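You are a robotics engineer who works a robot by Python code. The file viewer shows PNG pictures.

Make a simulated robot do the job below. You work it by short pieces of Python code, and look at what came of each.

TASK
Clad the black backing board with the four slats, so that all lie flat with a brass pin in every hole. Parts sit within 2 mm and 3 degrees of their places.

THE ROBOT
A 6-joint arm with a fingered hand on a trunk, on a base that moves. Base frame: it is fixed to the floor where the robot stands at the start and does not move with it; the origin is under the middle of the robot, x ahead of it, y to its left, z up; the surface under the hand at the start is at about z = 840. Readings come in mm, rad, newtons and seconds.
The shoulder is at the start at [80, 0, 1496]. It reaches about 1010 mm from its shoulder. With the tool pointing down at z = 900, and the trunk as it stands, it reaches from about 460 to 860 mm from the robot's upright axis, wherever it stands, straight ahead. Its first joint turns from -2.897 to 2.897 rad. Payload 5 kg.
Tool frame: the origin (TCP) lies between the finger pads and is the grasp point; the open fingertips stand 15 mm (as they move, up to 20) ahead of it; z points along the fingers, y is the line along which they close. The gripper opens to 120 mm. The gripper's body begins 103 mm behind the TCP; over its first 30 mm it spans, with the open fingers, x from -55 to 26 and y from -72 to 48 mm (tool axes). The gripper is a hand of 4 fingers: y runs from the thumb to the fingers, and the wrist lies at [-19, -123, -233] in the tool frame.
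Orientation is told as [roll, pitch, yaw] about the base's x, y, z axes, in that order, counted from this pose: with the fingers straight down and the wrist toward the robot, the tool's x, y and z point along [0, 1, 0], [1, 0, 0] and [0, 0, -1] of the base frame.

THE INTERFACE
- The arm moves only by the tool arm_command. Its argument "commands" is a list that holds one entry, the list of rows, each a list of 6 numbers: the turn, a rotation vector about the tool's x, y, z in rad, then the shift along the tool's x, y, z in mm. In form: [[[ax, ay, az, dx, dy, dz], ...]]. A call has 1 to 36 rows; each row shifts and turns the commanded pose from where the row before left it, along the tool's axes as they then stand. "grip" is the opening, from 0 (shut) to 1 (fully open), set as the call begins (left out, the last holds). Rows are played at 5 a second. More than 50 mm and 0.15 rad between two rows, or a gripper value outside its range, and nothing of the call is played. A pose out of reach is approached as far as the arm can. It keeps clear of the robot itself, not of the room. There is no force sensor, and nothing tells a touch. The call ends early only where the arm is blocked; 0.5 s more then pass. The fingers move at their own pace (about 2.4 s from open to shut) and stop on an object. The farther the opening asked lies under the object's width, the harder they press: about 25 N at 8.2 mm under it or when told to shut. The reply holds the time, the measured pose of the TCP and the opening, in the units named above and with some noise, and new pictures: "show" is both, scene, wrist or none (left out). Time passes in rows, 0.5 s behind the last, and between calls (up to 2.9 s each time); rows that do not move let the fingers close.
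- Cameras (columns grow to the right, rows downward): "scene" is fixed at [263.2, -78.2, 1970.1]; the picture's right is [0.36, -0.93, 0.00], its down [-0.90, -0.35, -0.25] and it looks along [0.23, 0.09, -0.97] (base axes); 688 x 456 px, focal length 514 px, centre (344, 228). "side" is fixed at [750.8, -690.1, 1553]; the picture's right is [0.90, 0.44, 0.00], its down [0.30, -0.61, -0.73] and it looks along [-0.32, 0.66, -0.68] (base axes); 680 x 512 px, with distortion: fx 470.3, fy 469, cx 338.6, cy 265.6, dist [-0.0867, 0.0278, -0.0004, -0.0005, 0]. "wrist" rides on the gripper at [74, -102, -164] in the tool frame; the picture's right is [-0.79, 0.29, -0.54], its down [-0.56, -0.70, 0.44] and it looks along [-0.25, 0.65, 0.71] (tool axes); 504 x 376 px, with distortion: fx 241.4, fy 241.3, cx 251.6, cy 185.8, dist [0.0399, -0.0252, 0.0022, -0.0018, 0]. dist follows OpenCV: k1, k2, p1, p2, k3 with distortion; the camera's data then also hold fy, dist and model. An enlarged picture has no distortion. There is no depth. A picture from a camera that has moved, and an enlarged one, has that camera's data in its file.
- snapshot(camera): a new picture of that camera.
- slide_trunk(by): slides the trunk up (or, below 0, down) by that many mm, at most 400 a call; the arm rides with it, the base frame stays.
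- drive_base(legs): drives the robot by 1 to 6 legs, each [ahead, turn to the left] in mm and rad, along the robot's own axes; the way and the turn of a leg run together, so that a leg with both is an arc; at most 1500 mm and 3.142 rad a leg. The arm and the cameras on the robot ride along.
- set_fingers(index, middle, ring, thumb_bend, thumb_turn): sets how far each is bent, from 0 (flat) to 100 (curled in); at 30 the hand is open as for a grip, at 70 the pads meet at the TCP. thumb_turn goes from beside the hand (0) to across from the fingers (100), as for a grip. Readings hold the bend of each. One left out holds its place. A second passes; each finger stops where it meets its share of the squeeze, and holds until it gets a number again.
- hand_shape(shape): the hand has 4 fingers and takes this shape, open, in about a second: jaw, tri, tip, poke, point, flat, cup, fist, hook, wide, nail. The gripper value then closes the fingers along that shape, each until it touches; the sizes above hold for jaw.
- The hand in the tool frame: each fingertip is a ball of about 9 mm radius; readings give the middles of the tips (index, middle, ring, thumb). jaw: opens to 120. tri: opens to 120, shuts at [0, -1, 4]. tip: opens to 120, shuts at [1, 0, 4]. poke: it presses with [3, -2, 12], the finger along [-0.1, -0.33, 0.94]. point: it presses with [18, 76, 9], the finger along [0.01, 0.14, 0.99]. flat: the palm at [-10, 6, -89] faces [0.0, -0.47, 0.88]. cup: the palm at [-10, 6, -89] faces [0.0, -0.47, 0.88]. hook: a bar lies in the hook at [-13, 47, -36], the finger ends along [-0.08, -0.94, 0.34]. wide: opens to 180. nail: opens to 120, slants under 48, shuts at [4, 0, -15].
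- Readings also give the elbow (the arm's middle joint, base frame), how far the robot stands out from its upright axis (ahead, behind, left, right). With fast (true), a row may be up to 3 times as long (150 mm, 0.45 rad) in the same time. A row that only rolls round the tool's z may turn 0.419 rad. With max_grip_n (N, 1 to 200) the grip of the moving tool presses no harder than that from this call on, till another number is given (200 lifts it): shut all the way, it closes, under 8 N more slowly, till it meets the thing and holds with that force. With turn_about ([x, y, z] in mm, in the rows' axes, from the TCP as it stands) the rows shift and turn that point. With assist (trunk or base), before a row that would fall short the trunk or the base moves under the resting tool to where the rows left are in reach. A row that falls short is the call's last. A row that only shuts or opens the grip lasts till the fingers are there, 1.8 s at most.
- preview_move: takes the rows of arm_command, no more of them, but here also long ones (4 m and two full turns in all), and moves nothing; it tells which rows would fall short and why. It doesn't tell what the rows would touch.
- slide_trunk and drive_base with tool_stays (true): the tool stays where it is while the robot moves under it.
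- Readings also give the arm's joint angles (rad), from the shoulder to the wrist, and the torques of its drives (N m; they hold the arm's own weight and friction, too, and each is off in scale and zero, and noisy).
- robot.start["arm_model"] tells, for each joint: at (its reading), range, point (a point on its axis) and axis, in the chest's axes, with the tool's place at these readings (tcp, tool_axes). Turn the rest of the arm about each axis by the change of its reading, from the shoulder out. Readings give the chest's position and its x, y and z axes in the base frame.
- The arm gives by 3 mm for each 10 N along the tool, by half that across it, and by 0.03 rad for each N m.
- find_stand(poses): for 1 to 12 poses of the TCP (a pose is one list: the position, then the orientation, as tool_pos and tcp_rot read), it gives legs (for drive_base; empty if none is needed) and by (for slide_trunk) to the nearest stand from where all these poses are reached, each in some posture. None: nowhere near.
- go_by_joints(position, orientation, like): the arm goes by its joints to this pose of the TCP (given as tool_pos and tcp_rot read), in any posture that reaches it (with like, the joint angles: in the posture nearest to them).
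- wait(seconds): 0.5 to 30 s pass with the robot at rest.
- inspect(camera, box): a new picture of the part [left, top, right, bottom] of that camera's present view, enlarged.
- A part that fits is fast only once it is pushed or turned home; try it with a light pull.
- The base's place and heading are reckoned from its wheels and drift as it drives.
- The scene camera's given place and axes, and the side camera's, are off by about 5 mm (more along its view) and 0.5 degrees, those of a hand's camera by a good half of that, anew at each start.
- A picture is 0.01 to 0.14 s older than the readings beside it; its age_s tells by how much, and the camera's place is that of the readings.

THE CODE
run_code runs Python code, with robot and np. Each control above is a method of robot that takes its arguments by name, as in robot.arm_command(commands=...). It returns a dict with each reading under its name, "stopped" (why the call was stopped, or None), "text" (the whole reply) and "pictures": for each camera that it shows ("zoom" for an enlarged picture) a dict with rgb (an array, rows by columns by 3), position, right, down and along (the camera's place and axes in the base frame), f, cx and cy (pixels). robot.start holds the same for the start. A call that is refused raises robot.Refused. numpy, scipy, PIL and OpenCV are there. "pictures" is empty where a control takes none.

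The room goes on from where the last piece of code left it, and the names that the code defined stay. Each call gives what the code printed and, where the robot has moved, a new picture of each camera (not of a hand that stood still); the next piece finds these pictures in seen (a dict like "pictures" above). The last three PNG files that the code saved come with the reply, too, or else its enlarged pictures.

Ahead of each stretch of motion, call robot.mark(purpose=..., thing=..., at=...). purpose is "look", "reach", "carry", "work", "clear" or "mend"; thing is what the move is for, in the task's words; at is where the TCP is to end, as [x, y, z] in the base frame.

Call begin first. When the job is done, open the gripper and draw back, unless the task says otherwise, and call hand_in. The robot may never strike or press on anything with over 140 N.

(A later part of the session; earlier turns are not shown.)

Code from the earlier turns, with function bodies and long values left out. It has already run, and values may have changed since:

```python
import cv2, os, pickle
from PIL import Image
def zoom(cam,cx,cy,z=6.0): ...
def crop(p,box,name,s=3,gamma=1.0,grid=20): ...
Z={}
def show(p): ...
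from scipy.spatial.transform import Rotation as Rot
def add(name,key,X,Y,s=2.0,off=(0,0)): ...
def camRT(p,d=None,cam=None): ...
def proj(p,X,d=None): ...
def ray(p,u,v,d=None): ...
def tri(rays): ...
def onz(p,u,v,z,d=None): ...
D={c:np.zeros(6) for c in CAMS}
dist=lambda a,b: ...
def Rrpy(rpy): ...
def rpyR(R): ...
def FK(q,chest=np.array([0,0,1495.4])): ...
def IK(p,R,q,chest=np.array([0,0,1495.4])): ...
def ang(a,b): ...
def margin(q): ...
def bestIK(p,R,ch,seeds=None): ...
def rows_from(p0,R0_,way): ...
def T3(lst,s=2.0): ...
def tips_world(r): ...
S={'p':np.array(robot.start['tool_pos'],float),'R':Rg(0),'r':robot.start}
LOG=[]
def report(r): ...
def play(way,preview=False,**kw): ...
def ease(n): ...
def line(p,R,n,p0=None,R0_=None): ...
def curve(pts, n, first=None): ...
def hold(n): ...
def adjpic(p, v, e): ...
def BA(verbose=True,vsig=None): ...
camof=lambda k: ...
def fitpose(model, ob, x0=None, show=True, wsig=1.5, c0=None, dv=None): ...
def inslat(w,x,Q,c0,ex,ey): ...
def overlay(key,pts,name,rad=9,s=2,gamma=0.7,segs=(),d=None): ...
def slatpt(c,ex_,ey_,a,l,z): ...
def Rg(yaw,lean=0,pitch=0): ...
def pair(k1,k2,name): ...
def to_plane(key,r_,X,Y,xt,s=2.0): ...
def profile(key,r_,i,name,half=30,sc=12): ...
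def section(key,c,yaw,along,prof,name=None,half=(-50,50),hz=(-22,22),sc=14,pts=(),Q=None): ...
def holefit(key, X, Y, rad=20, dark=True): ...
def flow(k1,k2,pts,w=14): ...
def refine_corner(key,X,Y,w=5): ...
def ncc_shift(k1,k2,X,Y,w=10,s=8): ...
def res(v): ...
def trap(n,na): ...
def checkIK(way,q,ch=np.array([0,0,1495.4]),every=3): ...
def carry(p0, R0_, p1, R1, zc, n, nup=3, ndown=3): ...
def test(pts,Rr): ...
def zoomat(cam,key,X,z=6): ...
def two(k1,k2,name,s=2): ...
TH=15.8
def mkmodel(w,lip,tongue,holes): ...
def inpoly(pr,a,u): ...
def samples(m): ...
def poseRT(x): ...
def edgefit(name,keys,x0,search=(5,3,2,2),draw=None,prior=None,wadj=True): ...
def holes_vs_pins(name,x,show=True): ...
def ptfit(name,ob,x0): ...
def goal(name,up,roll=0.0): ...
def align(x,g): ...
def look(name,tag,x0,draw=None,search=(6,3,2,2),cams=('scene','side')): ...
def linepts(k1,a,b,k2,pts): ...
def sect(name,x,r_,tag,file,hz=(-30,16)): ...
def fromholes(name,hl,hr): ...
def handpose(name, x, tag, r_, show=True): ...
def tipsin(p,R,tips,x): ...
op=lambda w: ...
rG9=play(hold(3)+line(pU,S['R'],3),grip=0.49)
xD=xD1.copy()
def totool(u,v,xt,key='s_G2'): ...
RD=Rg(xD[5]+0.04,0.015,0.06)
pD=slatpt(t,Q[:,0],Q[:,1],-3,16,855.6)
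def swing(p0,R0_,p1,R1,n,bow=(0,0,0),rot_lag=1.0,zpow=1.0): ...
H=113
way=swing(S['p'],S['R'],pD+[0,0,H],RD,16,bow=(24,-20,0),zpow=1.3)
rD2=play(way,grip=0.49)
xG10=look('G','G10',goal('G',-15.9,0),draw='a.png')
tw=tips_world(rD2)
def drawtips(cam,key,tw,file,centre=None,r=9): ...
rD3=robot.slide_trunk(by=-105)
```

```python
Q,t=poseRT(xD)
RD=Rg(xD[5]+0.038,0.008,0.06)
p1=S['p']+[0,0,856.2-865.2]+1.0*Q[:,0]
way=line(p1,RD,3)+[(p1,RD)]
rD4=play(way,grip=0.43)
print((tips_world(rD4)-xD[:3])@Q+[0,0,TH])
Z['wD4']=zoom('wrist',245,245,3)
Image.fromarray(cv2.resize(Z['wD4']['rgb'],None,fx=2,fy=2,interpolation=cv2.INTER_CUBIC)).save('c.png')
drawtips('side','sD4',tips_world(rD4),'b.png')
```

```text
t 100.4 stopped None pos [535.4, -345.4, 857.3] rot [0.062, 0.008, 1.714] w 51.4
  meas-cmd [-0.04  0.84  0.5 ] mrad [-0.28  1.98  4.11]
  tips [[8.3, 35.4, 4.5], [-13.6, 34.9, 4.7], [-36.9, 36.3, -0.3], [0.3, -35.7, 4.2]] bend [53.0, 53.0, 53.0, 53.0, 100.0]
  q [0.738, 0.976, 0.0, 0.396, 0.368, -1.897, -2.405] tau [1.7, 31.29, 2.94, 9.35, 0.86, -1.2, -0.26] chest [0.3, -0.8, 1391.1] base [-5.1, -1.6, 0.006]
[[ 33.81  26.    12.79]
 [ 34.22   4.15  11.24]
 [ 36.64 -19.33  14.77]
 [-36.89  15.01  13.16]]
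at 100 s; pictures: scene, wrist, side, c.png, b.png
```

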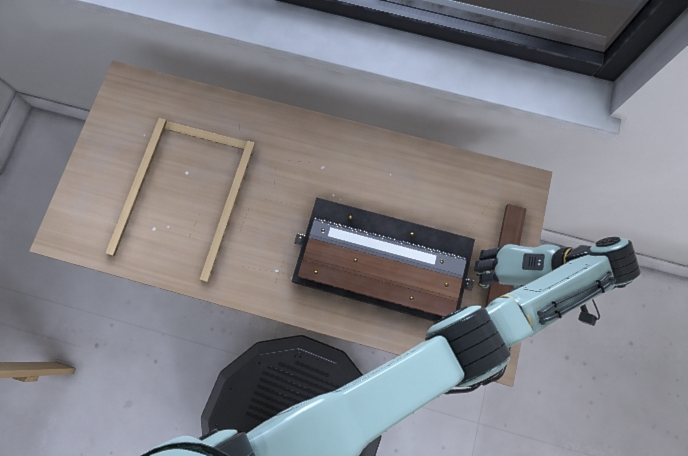

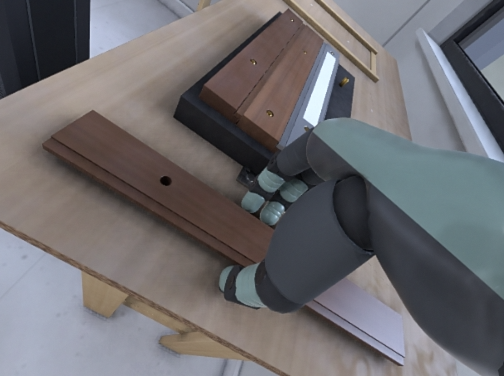

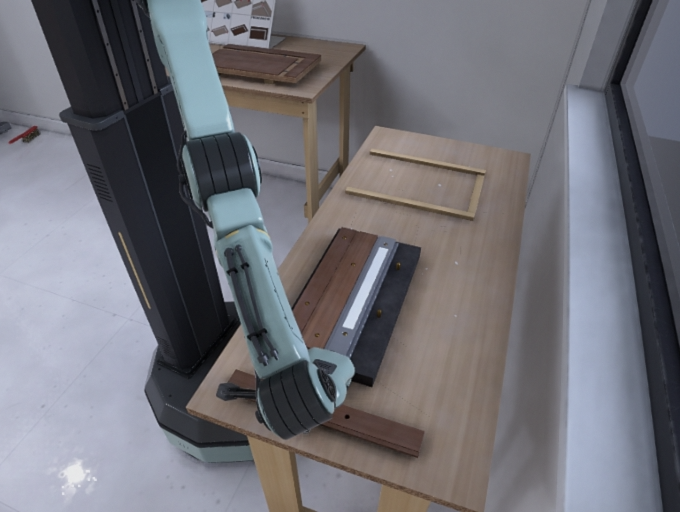

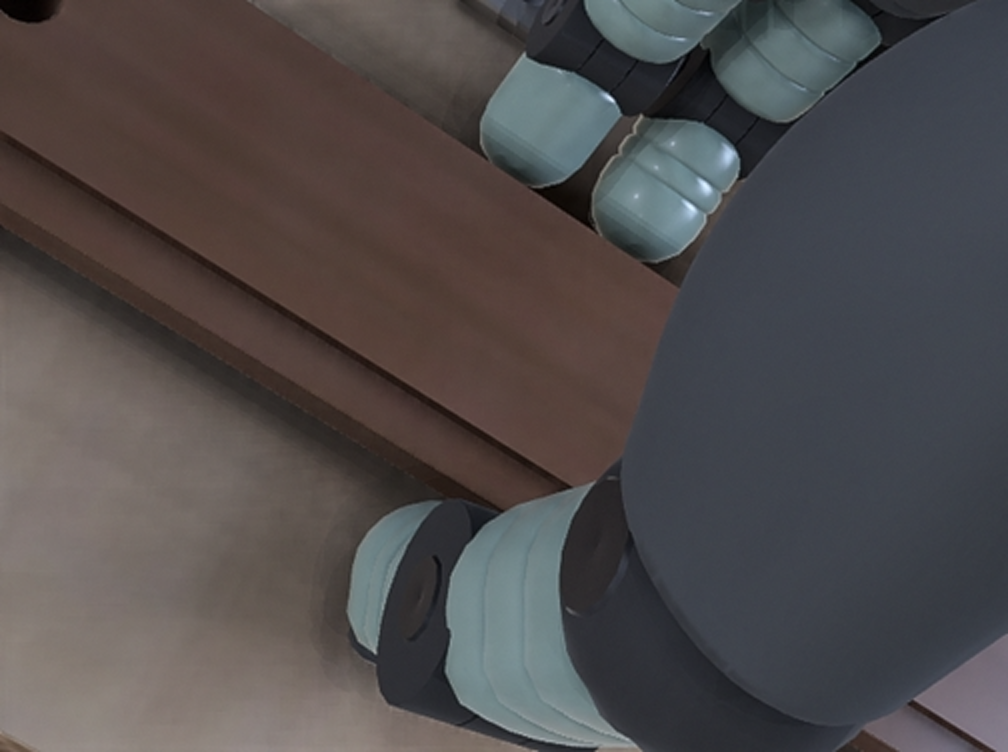

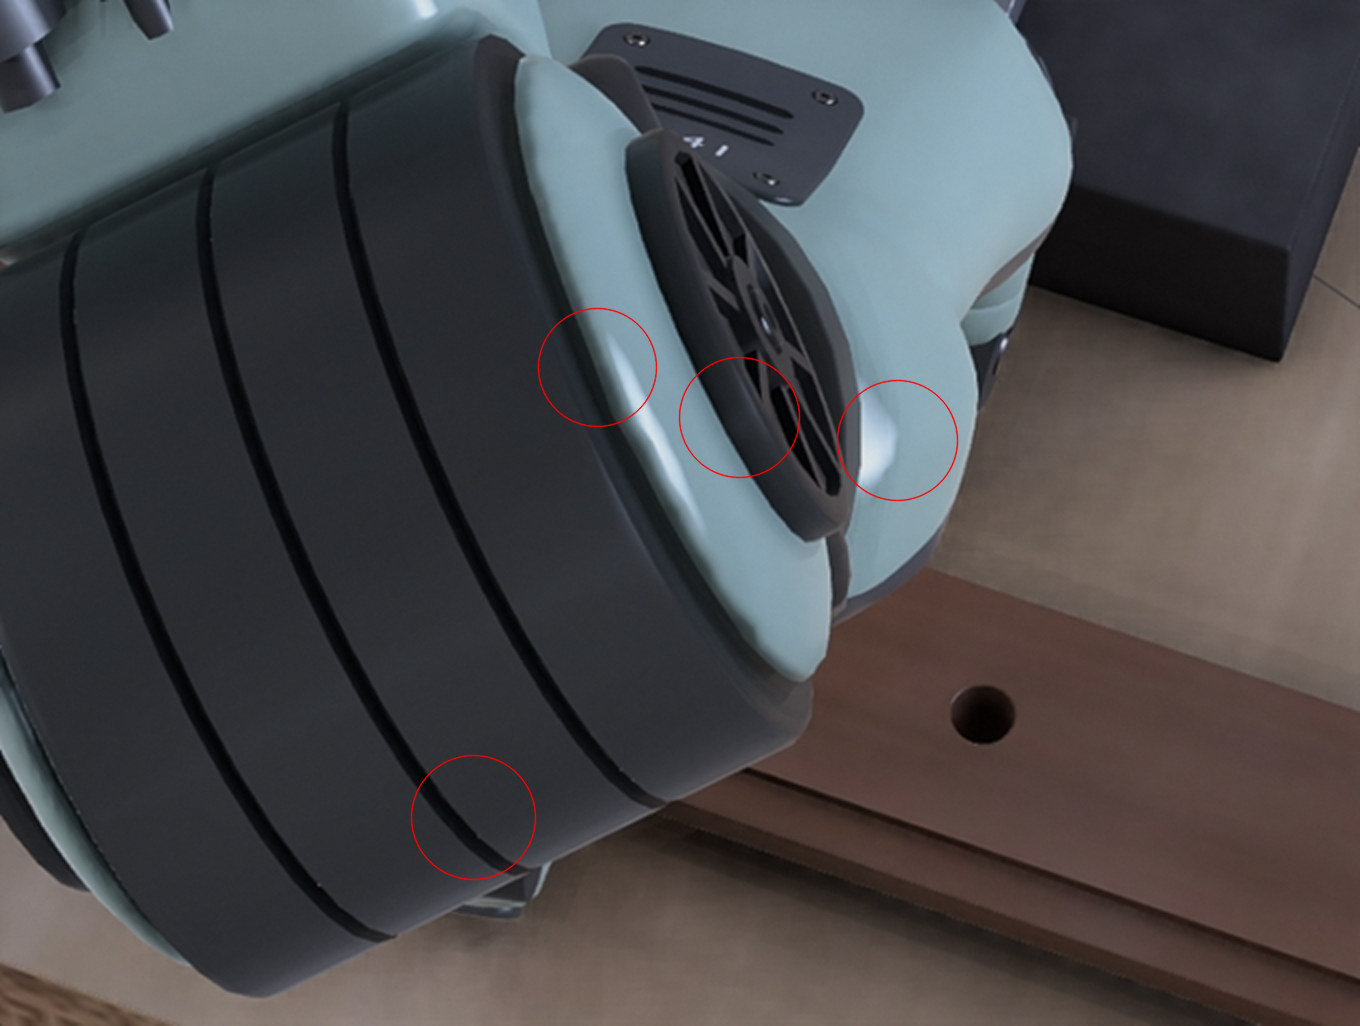

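```python
p1=S['p']+[0,0,-1.5]-1.0*Q[:,0]
r=play([(p1,RD),(p1,RD)])
print((tips_world(r)-xD[:3])@Q+[0,0,TH])
```

```text
t 100.9 stopped None pos [534.4, -345.5, 856.5] rot [0.062, 0.006, 1.712] w 51.6
  meas-cmd [-1.14  1.73  1.2 ] mrad [1.7  2.26 2.11]
  tips [[8.3, 35.4, 4.5], [-15.1, 35.2, 3.7], [-36.9, 36.3, -0.3], [0.3, -35.7, 4.2]] bend [53.0, 53.0, 53.0, 53.0, 100.0]
  q [0.74, 0.983, 0.0, 0.375, 0.368, -1.887, -2.412] tau [2.57, 30.22, 3.5, 8.82, 0.58, -0.88, -0.21] chest [0.1, -0.4, 1391.1] base [-5.1, -1.6, 0.006]
[[ 33.84  26.93  12.06]
 [ 34.58   3.54  11.41]
 [ 36.57 -18.4   14.04]
 [-36.88  16.08  12.29]]
at 101 s; pictures: scene, wrist, side
```

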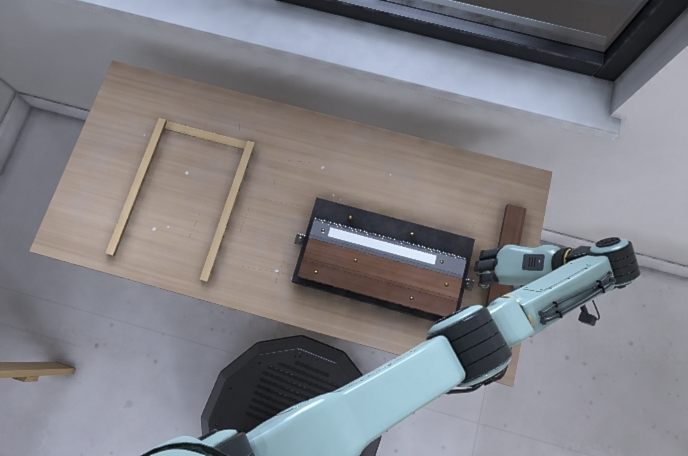

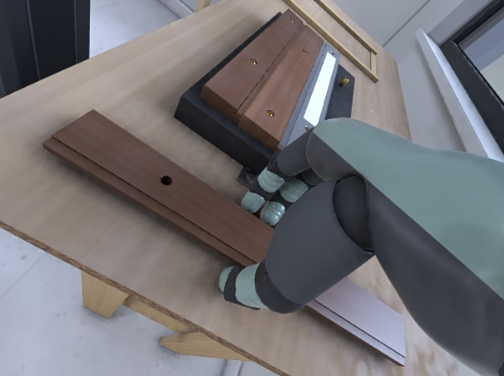

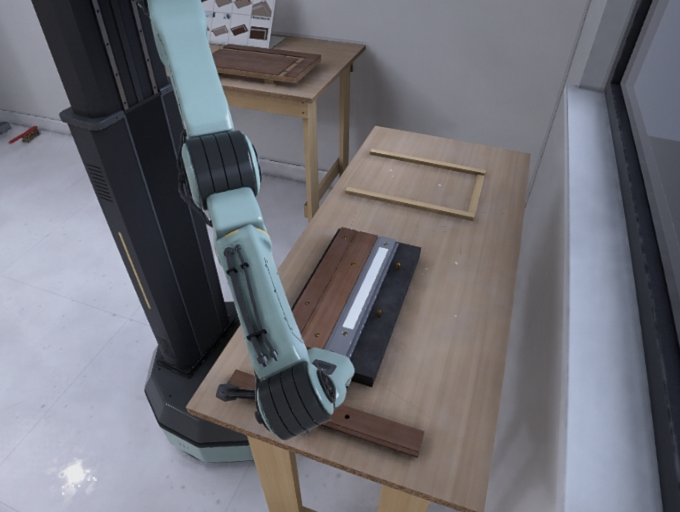

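```python
rD5=play(hold(6),grip=0.0,max_grip_n=20)
xD5=look('D','D5',xD,draw='a.png')
Q5,t5=poseRT(xD5); print((tips_world(rD5)-t5)@Q5+[0,0,TH])
Z['wD5']=zoom('wrist',245,245,3)
Image.fromarray(cv2.resize(Z['wD5']['rgb'],None,fx=2,fy=2,interpolation=cv2.INTER_CUBIC)).save('c.png')
```

```text
t 102.7 stopped None pos [534.8, -346.9, 854.4] rot [0.061, 0.007, 1.714] w 39.3
  meas-cmd [-0.74  0.33 -0.9 ] mrad [0.85 1.13 4.12]
  tips [[8.0, 28.0, 3.9], [-14.1, 28.7, 4.0], [-36.1, 26.1, -0.4], [0.2, -30.7, 3.3]] bend [58.0, 58.0, 59.0, 57.0, 100.0]
  q [0.74, 0.991, 0.0, 0.354, 0.367, -1.878, -2.417] tau [1.29, 30.43, 3.24, 8.61, 0.87, -0.8, -0.18] chest [0.0, -0.7, 1391.1] base [-5.1, -1.6, 0.006]
D centre [ 551.25 -343.63  856.02] pitch -0.00 roll -0.30 yaw 95.73 deg n [18, 117, 33, 194] med res 0.13 wadj [0. 0. 0. 0. 0. 0.]
[[ 25.95  26.12  10.45]
 [ 27.59   4.12   8.98]
 [ 25.99 -18.2   12.06]
 [-32.35  15.77  11.28]]
at 103 s; pictures: scene, wrist, side, a.png, c.png
```

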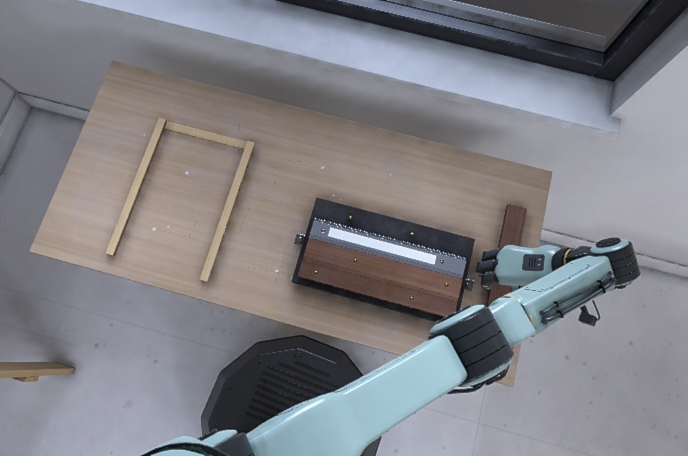

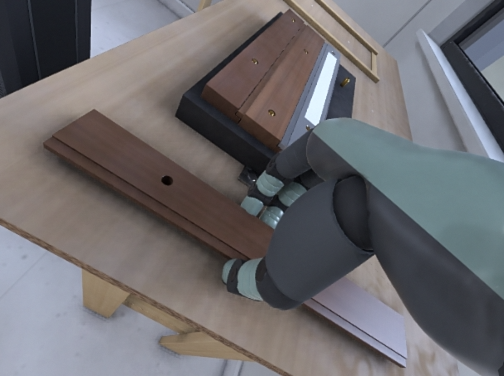

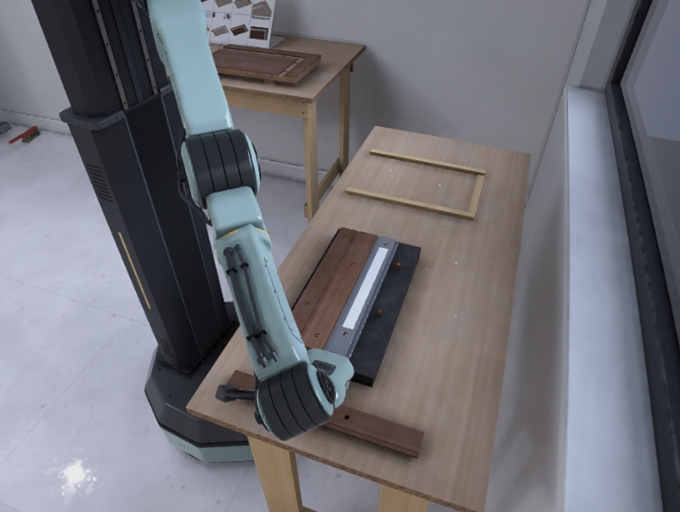

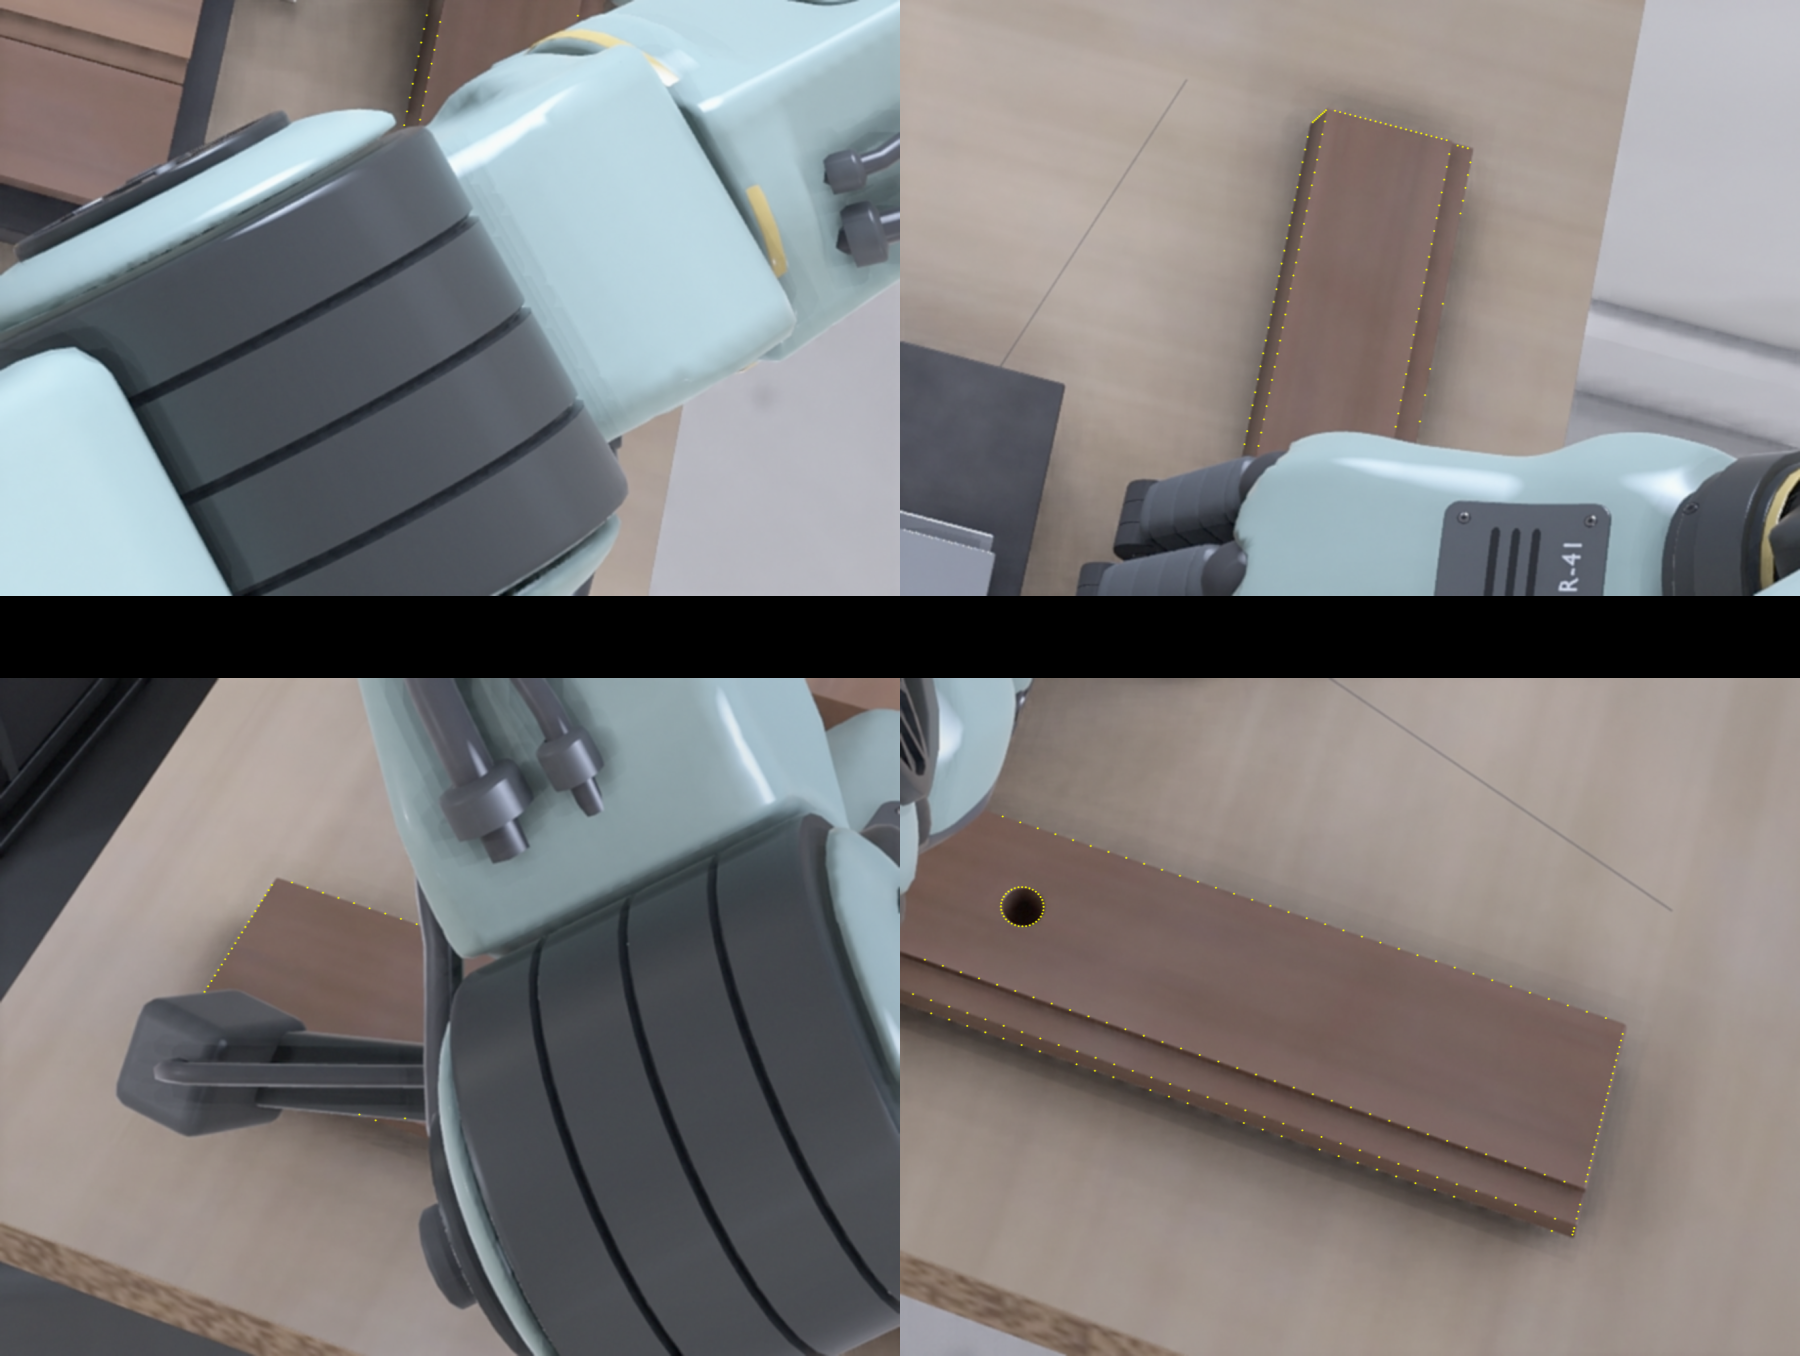

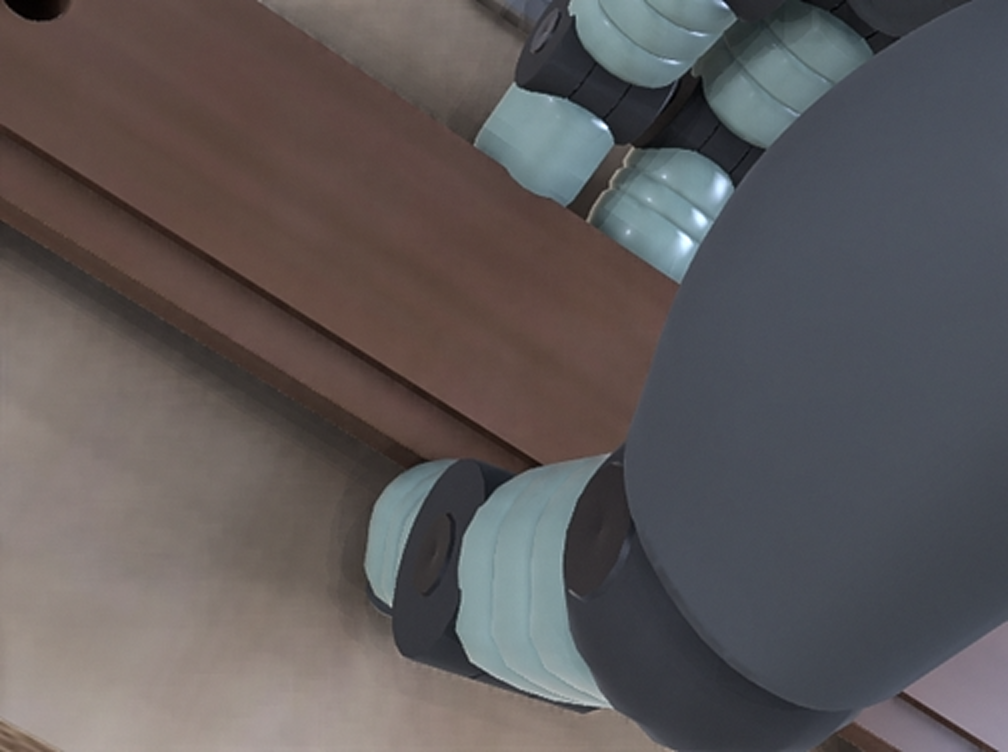

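```python
robot.mark(purpose='carry',thing='last slat (brown, at the right)',at=[555,-68,896])
p1=S['p']+[0,0,10]
rD6=play(line(p1,RD,3)+[(p1,RD)])
x0=xD5.copy(); x0[2]+=8.5
xD6=look('D','D6',x0,draw='a.png')
Q5,t5=poseRT(xD6); print((tips_world(rD6)-t5)@Q5+[0,0,TH])
Z['wD6']=zoom('wrist',245,245,3)
Image.fromarray(cv2.resize(Z['wD6']['rgb'],None,fx=2,fy=2,interpolation=cv2.INTER_CUBIC)).save('c.png')
```

```text
t 103.8 stopped None pos [535.0, -346.6, 864.7] rot [0.063, 0.009, 1.711] w 39.0
  meas-cmd [-0.54  0.63 -0.6 ] mrad [-1.41  2.83  1.1 ]
  tips [[8.0, 28.0, 3.9], [-14.1, 28.7, 4.0], [-36.1, 26.1, -0.4], [-0.3, -29.6, 2.5]] bend [57.0, 58.0, 59.0, 57.0, 100.0]
  q [0.742, 0.953, 0.0, 0.466, 0.374, -1.943, -2.389] tau [1.76, 32.57, 3.29, 9.0, 1.09, -1.45, -0.11] chest [0.6, -1.1, 1391.0] base [-5.1, -1.6, 0.006]
D centre [ 550.95 -344.15  864.25] pitch -0.21 roll 0.16 yaw 94.69 deg n [11, 123, 33, 237] med res 0.16 wadj [0. 0. 0. 0. 0. 0.]
[[ 26.32  25.95  12.78]
 [ 28.29   3.99  11.2 ]
 [ 27.01 -18.37  14.15]
 [-30.69  14.24  13.97]]
at 104 s; pictures: scene, wrist, side, a.png, c.png
```

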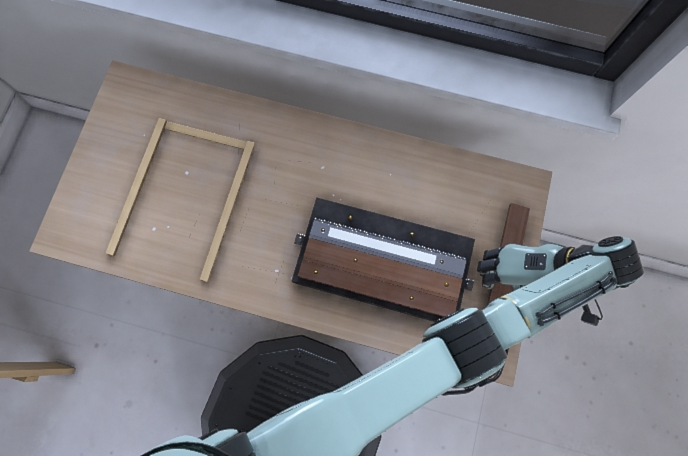

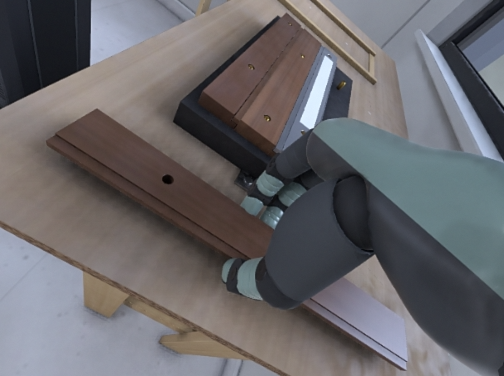

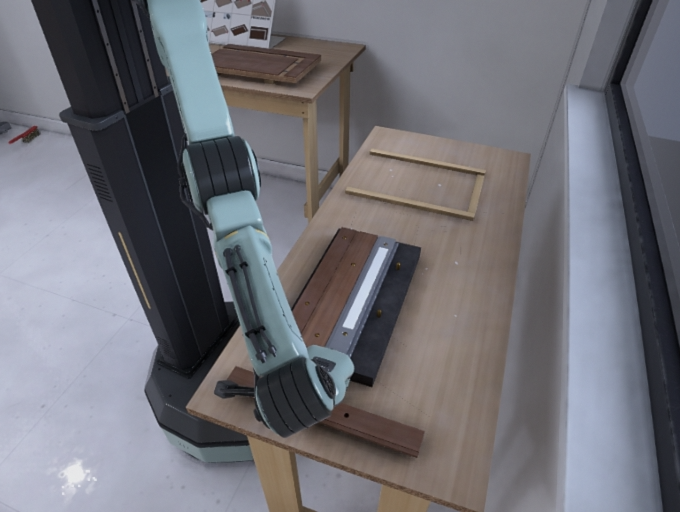

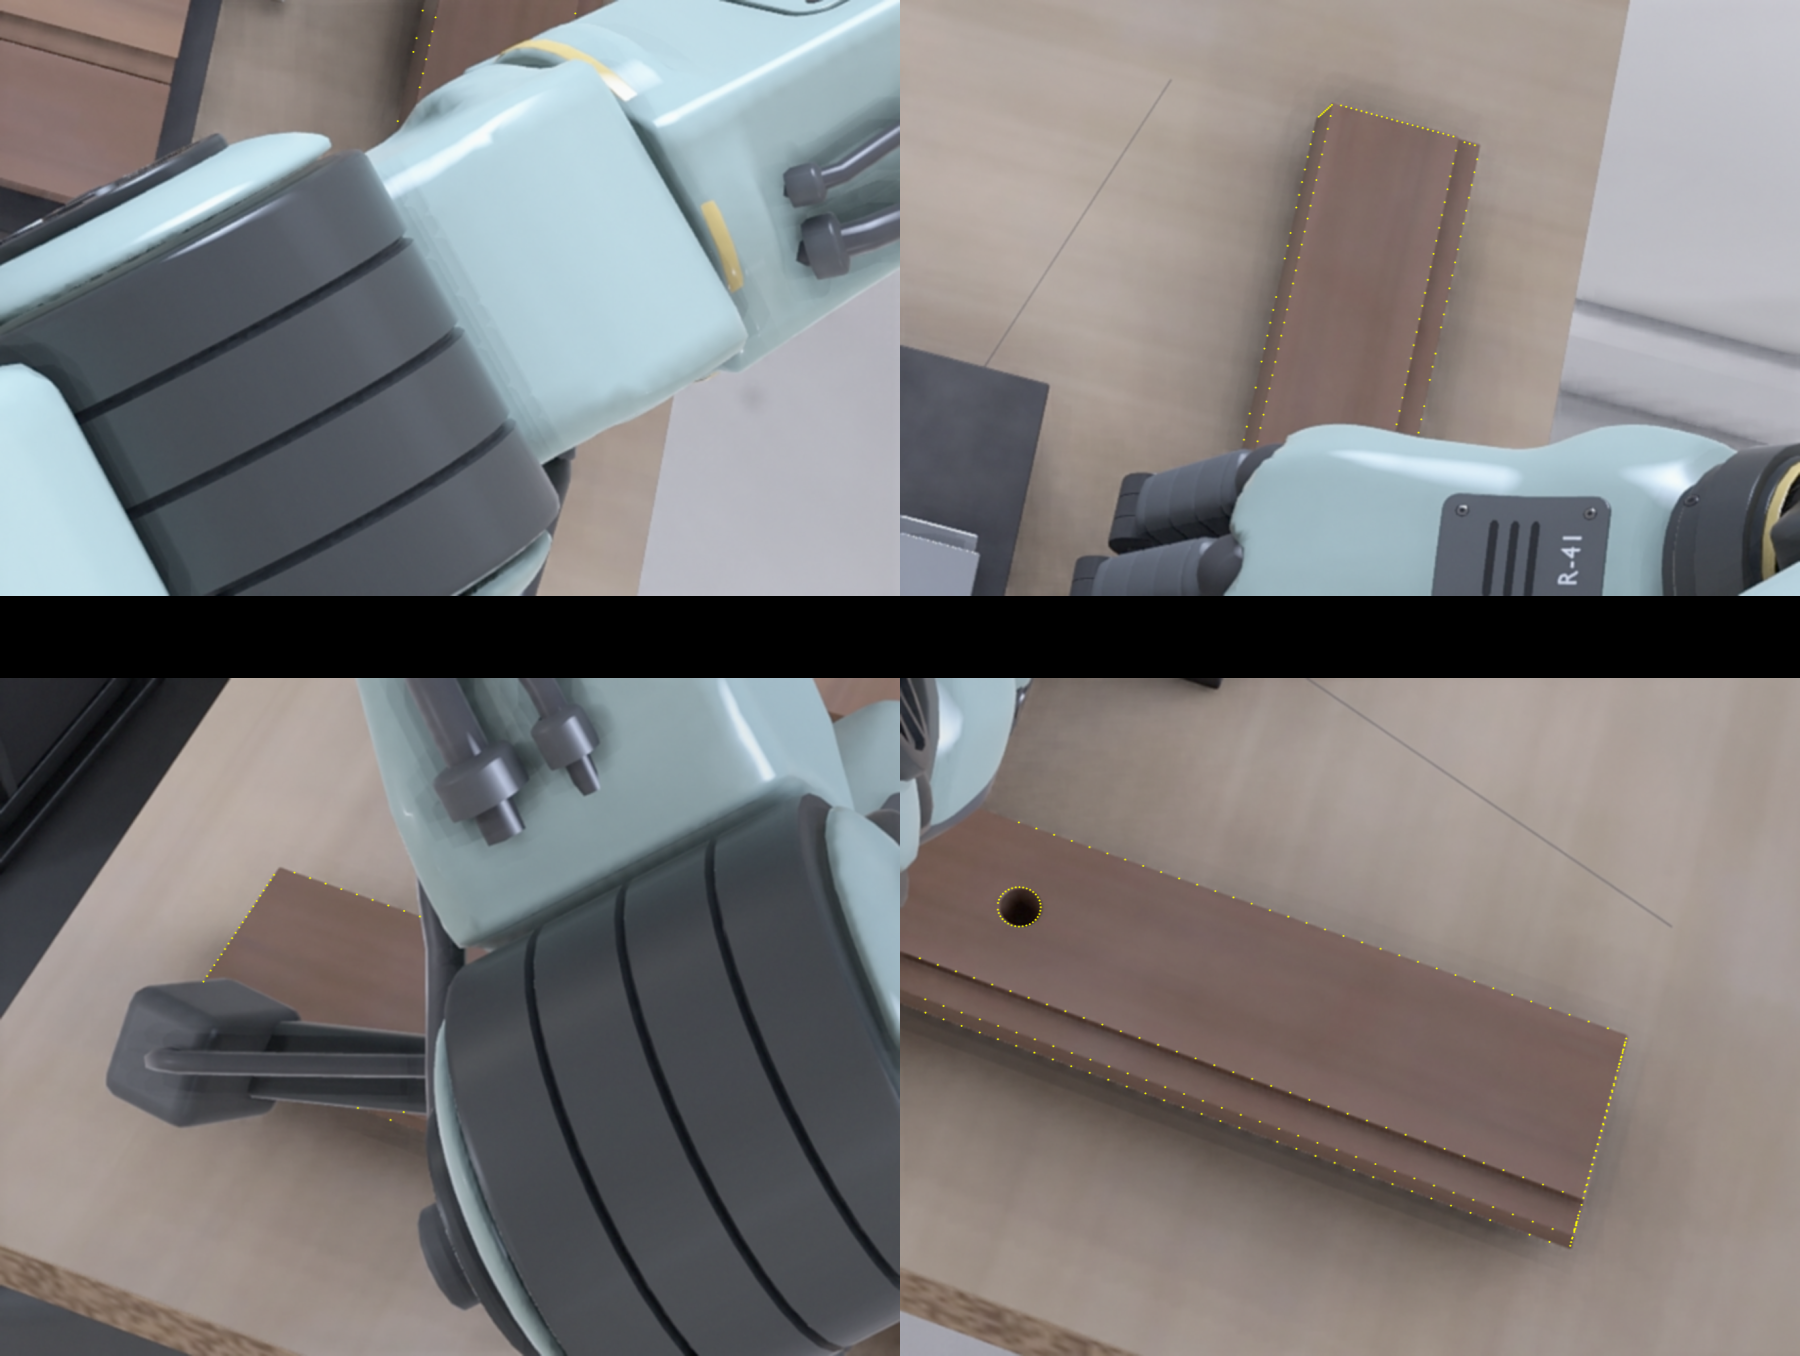

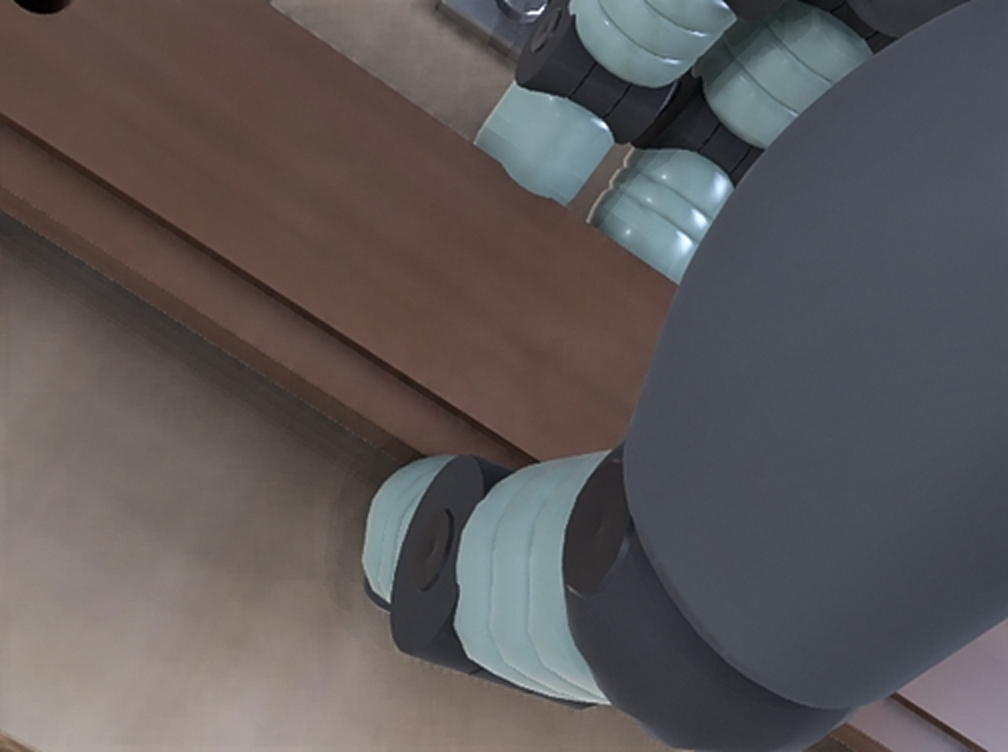

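```python
gD=goal('D',5,0.1)
pH,RH=align(xD6,gD); print(pH,rpyR(RH))
def swing2(p0,R0_,p1,R1,n,bow,zf):
    ss=trap(n,4.5); rv=Rot.from_matrix(R0_.T@R1).as_rotvec(); way=[]
    for s_ in ss:
        p=p0+(p1-p0)*s_+np.array(bow)*np.sin(np.pi*s_); p[2]=zf(s_)
        way.append((p,R0_@Rot.from_rotvec(rv*s_).as_matrix()))
    return way
def lowest(way):
    Q,t=poseRT(xD6); cs=np.array([t+Q@np.array([a,l,-TH]) for a in (-25,18.4) for l in (-170,170)]); cl=(cs-pD6)@RD6
    return [round((p+cl@R_.T)[:,2].min(),1) for p,R_ in way]
pD6,RD6=S['p'].copy(),S['R'].copy()
for up in (85,105):
    p0=S['p']+[0,0,up]
    zf=lambda s_:np.interp(s_,[0,0.45,0.9,1],[p0[2],928,920,911])
    way=swing2(p0,S['R'],pH,RH,18,(22,-15,0),zf)+[(np.array([pH[0],pH[1],z]),RH) for z in (908,pH[2])]
    print('up',up); checkIK(way,rD6['joint angles'],ch=np.array([0,0,1390.4+up]),every=2); print(lowest(way))
```

```text
[556.9  -66.42 908.21] [0.07 0.1  0.16]
up 85
0 [ 536.55 -344.62  949.75] [ 0.74  0.94  0.    0.5   0.39 -1.95 -2.36] 0.0
2 [ 542.85 -328.15  946.26] [ 0.73  0.86  0.    0.65  0.45 -1.97 -2.21] 0.0
4 [ 553.7  -296.85  939.77] [ 0.71  0.73  0.    0.87  0.54 -1.95 -1.95] 0.0
6 [ 562.94 -260.69  932.65] [ 0.68  0.61  0.    1.09  0.6  -1.89 -1.67] 0.0
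8 [ 568.22 -221.83  927.11] [ 0.63  0.48  0.    1.29  0.61 -1.81 -1.4 ] 0.0
10 [ 569.09 -179.95  924.56] [ 0.57  0.36  0.    1.49  0.58 -1.71 -1.13] 0.0
12 [ 565.98 -135.37  922.  ] [ 0.48  0.24  0.    1.66  0.5  -1.61 -0.85] 0.0
14 [560.73 -93.1  918.33] [ 0.38  0.14  0.    1.79  0.38 -1.52 -0.58] 0.0
16 [557.44 -70.09 912.01] [ 0.31  0.09  0.    1.84  0.3  -1.46 -0.42] 0.0
18 [556.9  -66.42 908.  ] [ 0.29  0.08  0.    1.84  0.28 -1.45 -0.4 ] 0.0
19 [556.9  -66.42 908.21] [ 0.29  0.08  0.    1.84  0.28 -1.45 -0.4 ] 0.0
[np.float64(932.3), np.float64(931.3), np.float64(928.8), np.float64(925.0), np.float64(920.6), np.float64(916.3), np.float64(912.1), np.float64(908.1), np.float64(905.9), np.float64(904.5), np.float64(903.2), np.float64(902.2), np.float64(901.2), np.float64(900.5), np.float64(898.6), np.float64(895.2), np.float64(893.0), np.float64(892.2), np.float64(889.2), np.float64(889.4)]
up 105
0 [ 536.55 -344.62  969.25] [ 0.74  0.94  0.    0.49  0.39 -1.95 -2.36] 0.0
2 [ 542.85 -328.15  962.64] [ 0.73  0.86  0.    0.63  0.45 -1.96 -2.22] 0.0
4 [ 553.7  -296.85  950.33] [ 0.71  0.74  0.    0.84  0.53 -1.92 -1.97] 0.0
6 [ 562.94 -260.69  936.81] [ 0.68  0.61  0.    1.04  0.59 -1.85 -1.7 ] 0.0
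8 [ 568.22 -221.83  927.11] [ 0.63  0.48  0.    1.24  0.6  -1.76 -1.43] 0.0
10 [ 569.09 -179.95  924.56] [ 0.57  0.35  0.    1.44  0.58 -1.67 -1.16] 0.0
12 [ 565.98 -135.37  922.  ] [ 0.48  0.23  0.    1.62  0.5  -1.56 -0.88] 0.0
14 [560.73 -93.1  918.33] [ 0.38  0.13  0.    1.75  0.38 -1.47 -0.6 ] 0.0
16 [557.44 -70.09 912.01] [ 0.31  0.08  0.    1.79  0.3  -1.41 -0.44] 0.0
18 [556.9  -66.42 908.  ] [ 0.29  0.07  0.    1.79  0.28 -1.39 -0.41] 0.0
19 [556.9  -66.42 908.21] [ 0.29  0.07  0.    1.79  0.28 -1.39 -0.41] 0.0
[np.float64(951.8), np.float64(949.6), np.float64(945.1), np.float64(938.8), np.float64(931.1), np.float64(923.6), np.float64(916.3), np.float64(909.1), np.float64(905.9), np.float64(904.5), np.float64(903.2), np.float64(902.2), np.float64(901.2), np.float64(900.5), np.float64(898.6), np.float64(895.2), np.float64(893.0), np.float64(892.2), np.float64(889.2), np.float64(889.4)]
at 104 s; pictures: none, as the robot has not moved
```

```python
rD7=robot.slide_trunk(by=105)
S['p']=S['p']+[0,0,105]; S['r']=rD7; LOG.append(rD7); report(rD7)
p0=S['p'].copy()
zf=lambda s_:np.interp(s_,[0,0.5,0.9,0.97,1],[p0[2],930,922,918,913.5])
way=swing2(p0,S['R'],pH,RH,18,(24,-18,0),zf)+[(np.array([pH[0],pH[1],z]),RH) for z in (910,pH[2]+0.5)]
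print(lowest(way))
r=play(way,preview=True)
```

```text
t 105.7 stopped None pos [534.0, -346.1, 968.1] rot [0.063, 0.009, 1.711] w 38.3
  meas-cmd [-1.54  1.13 -2.2 ] mrad [-1.41  2.83  1.1 ]
  tips [[8.6, 28.4, 5.3], [-14.1, 28.7, 4.0], [-36.1, 26.1, -0.4], [0.0, -30.3, 2.9]] bend [57.0, 58.0, 59.0, 57.0, 100.0]
  q [0.74, 0.951, 0.0, 0.469, 0.374, -1.944, -2.388] tau [1.97, 32.29, 2.97, 10.11, 1.17, -1.51, -0.15] chest [0.3, 0.3, 1494.8] base [-5.1, -1.6, 0.006]
[np.float64(952.0), np.float64(950.1), np.float64(946.2), np.float64(940.7), np.float64(934.0), np.float64(927.5), np.float64(921.1), np.float64(914.8), np.float64(908.8), np.float64(907.2), np.float64(905.8), np.float64(904.6), np.float64(903.5), np.float64(902.6), np.float64(901.2), np.float64(899.2), np.float64(896.2), np.float64(894.7), np.float64(891.2), np.float64(889.9)]
20 rows, max 0.1115825539605086 23.87541690693368
every row is in reach
fingertips at the last pose, as now bent (base frame): [[582.0, -54.0, 900.0], [585.0, -75.0, 899.0], [587.0, -97.0, 902.0], [526.0, -71.0, 907.0]]
at 106 s; pictures: scene, wrist, side
```

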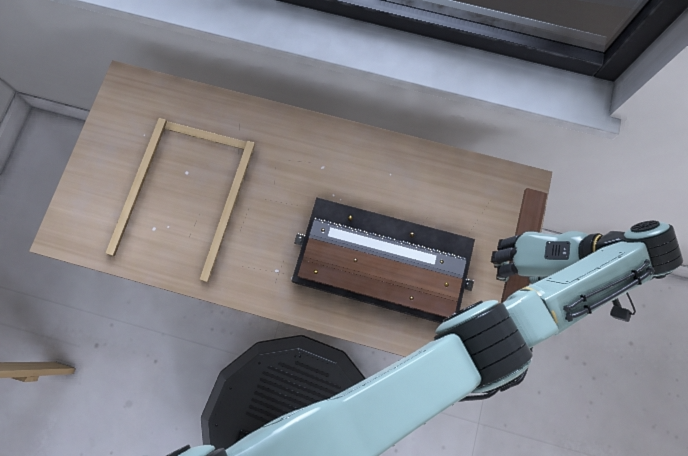

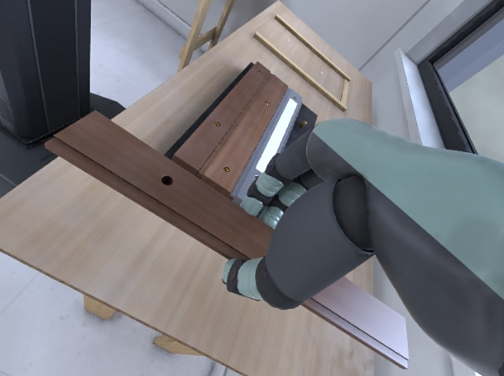

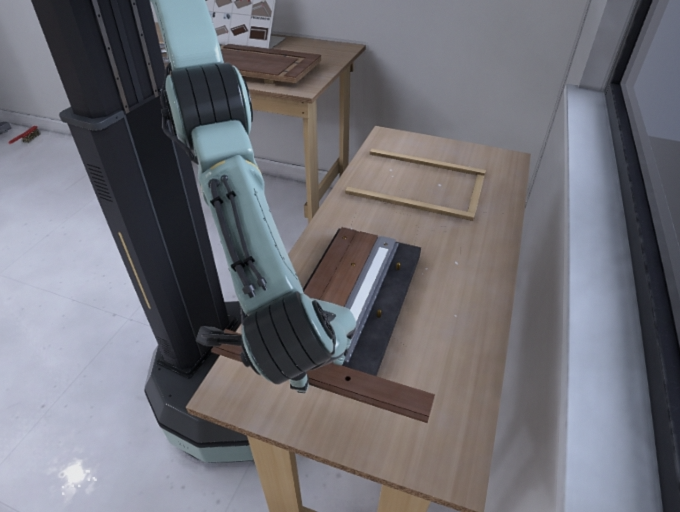

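```python
way=[(p+[0,0,1.5*min(1,i/8)],R_) for i,(p,R_) in enumerate(way)]
rD8=play(way)
```

```text
t 110.0 stopped None pos [555.5, -65.2, 907.7] rot [0.071, 0.109, 0.159] w 38.2
  meas-cmd [-1.4   1.22 -2.51] mrad [ 1.04  4.38 -1.76]
  tips [[8.6, 28.4, 5.3], [-14.1, 28.7, 4.0], [-36.1, 26.1, -0.4], [-0.1, -28.7, 2.4]] bend [57.0, 58.0, 59.0, 57.0, 100.0]
  q [0.293, 0.066, 0.0, 1.791, 0.283, -1.393, -0.41] tau [1.77, 17.35, 2.9, 13.42, 1.1, 0.89, -0.31] chest [0.0, 0.7, 1494.8] base [-5.1, -1.6, 0.006]
at 110 s; pictures: scene, wrist, side
```

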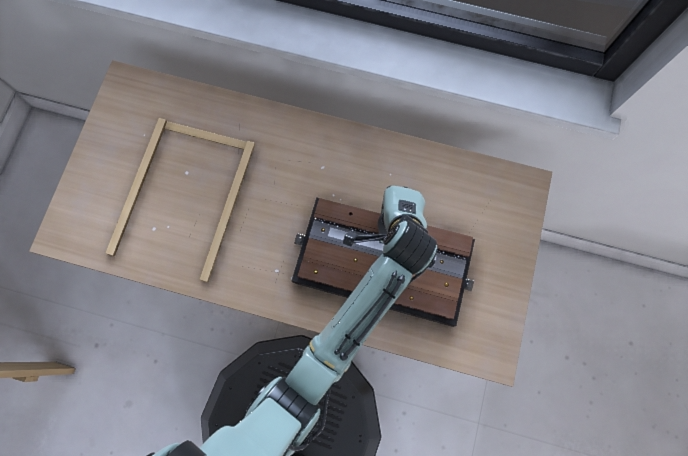

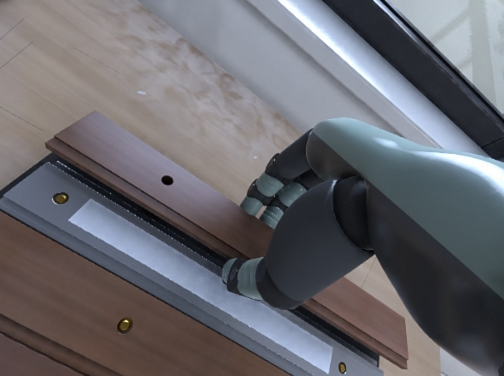

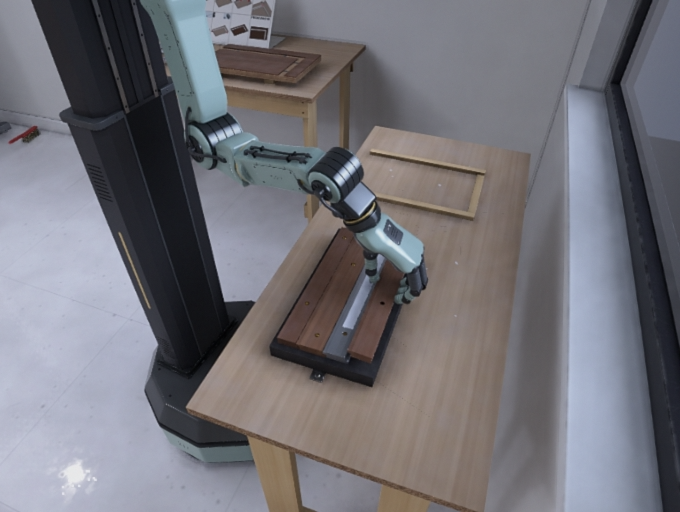

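```python
xD8=look('D','D8',gD,draw='a.png')
holes_vs_pins('D',xD8)
Q5,t5=poseRT(xD8); print((tips_world(rD8)-t5)@Q5+[0,0,TH])
```

```text
D centre [562.36 -81.08 907.98] pitch -0.18 roll 6.41 yaw 6.33 deg n [239, 122, 59, 219] med res 0.24 wadj [0. 0. 0. 0. 0. 0.]
 hole L bottom minus pin top: across 1.34 along 0.39 up 5.74
 hole R bottom minus pin top: across 2.37 along 0.42 up 6.23
[[ 22.94  26.85  10.39]
 [ 24.34   4.16  10.13]
 [ 22.82 -18.19  13.  ]
 [-33.67  15.21  12.53]]
at 110 s; pictures: a.png
```

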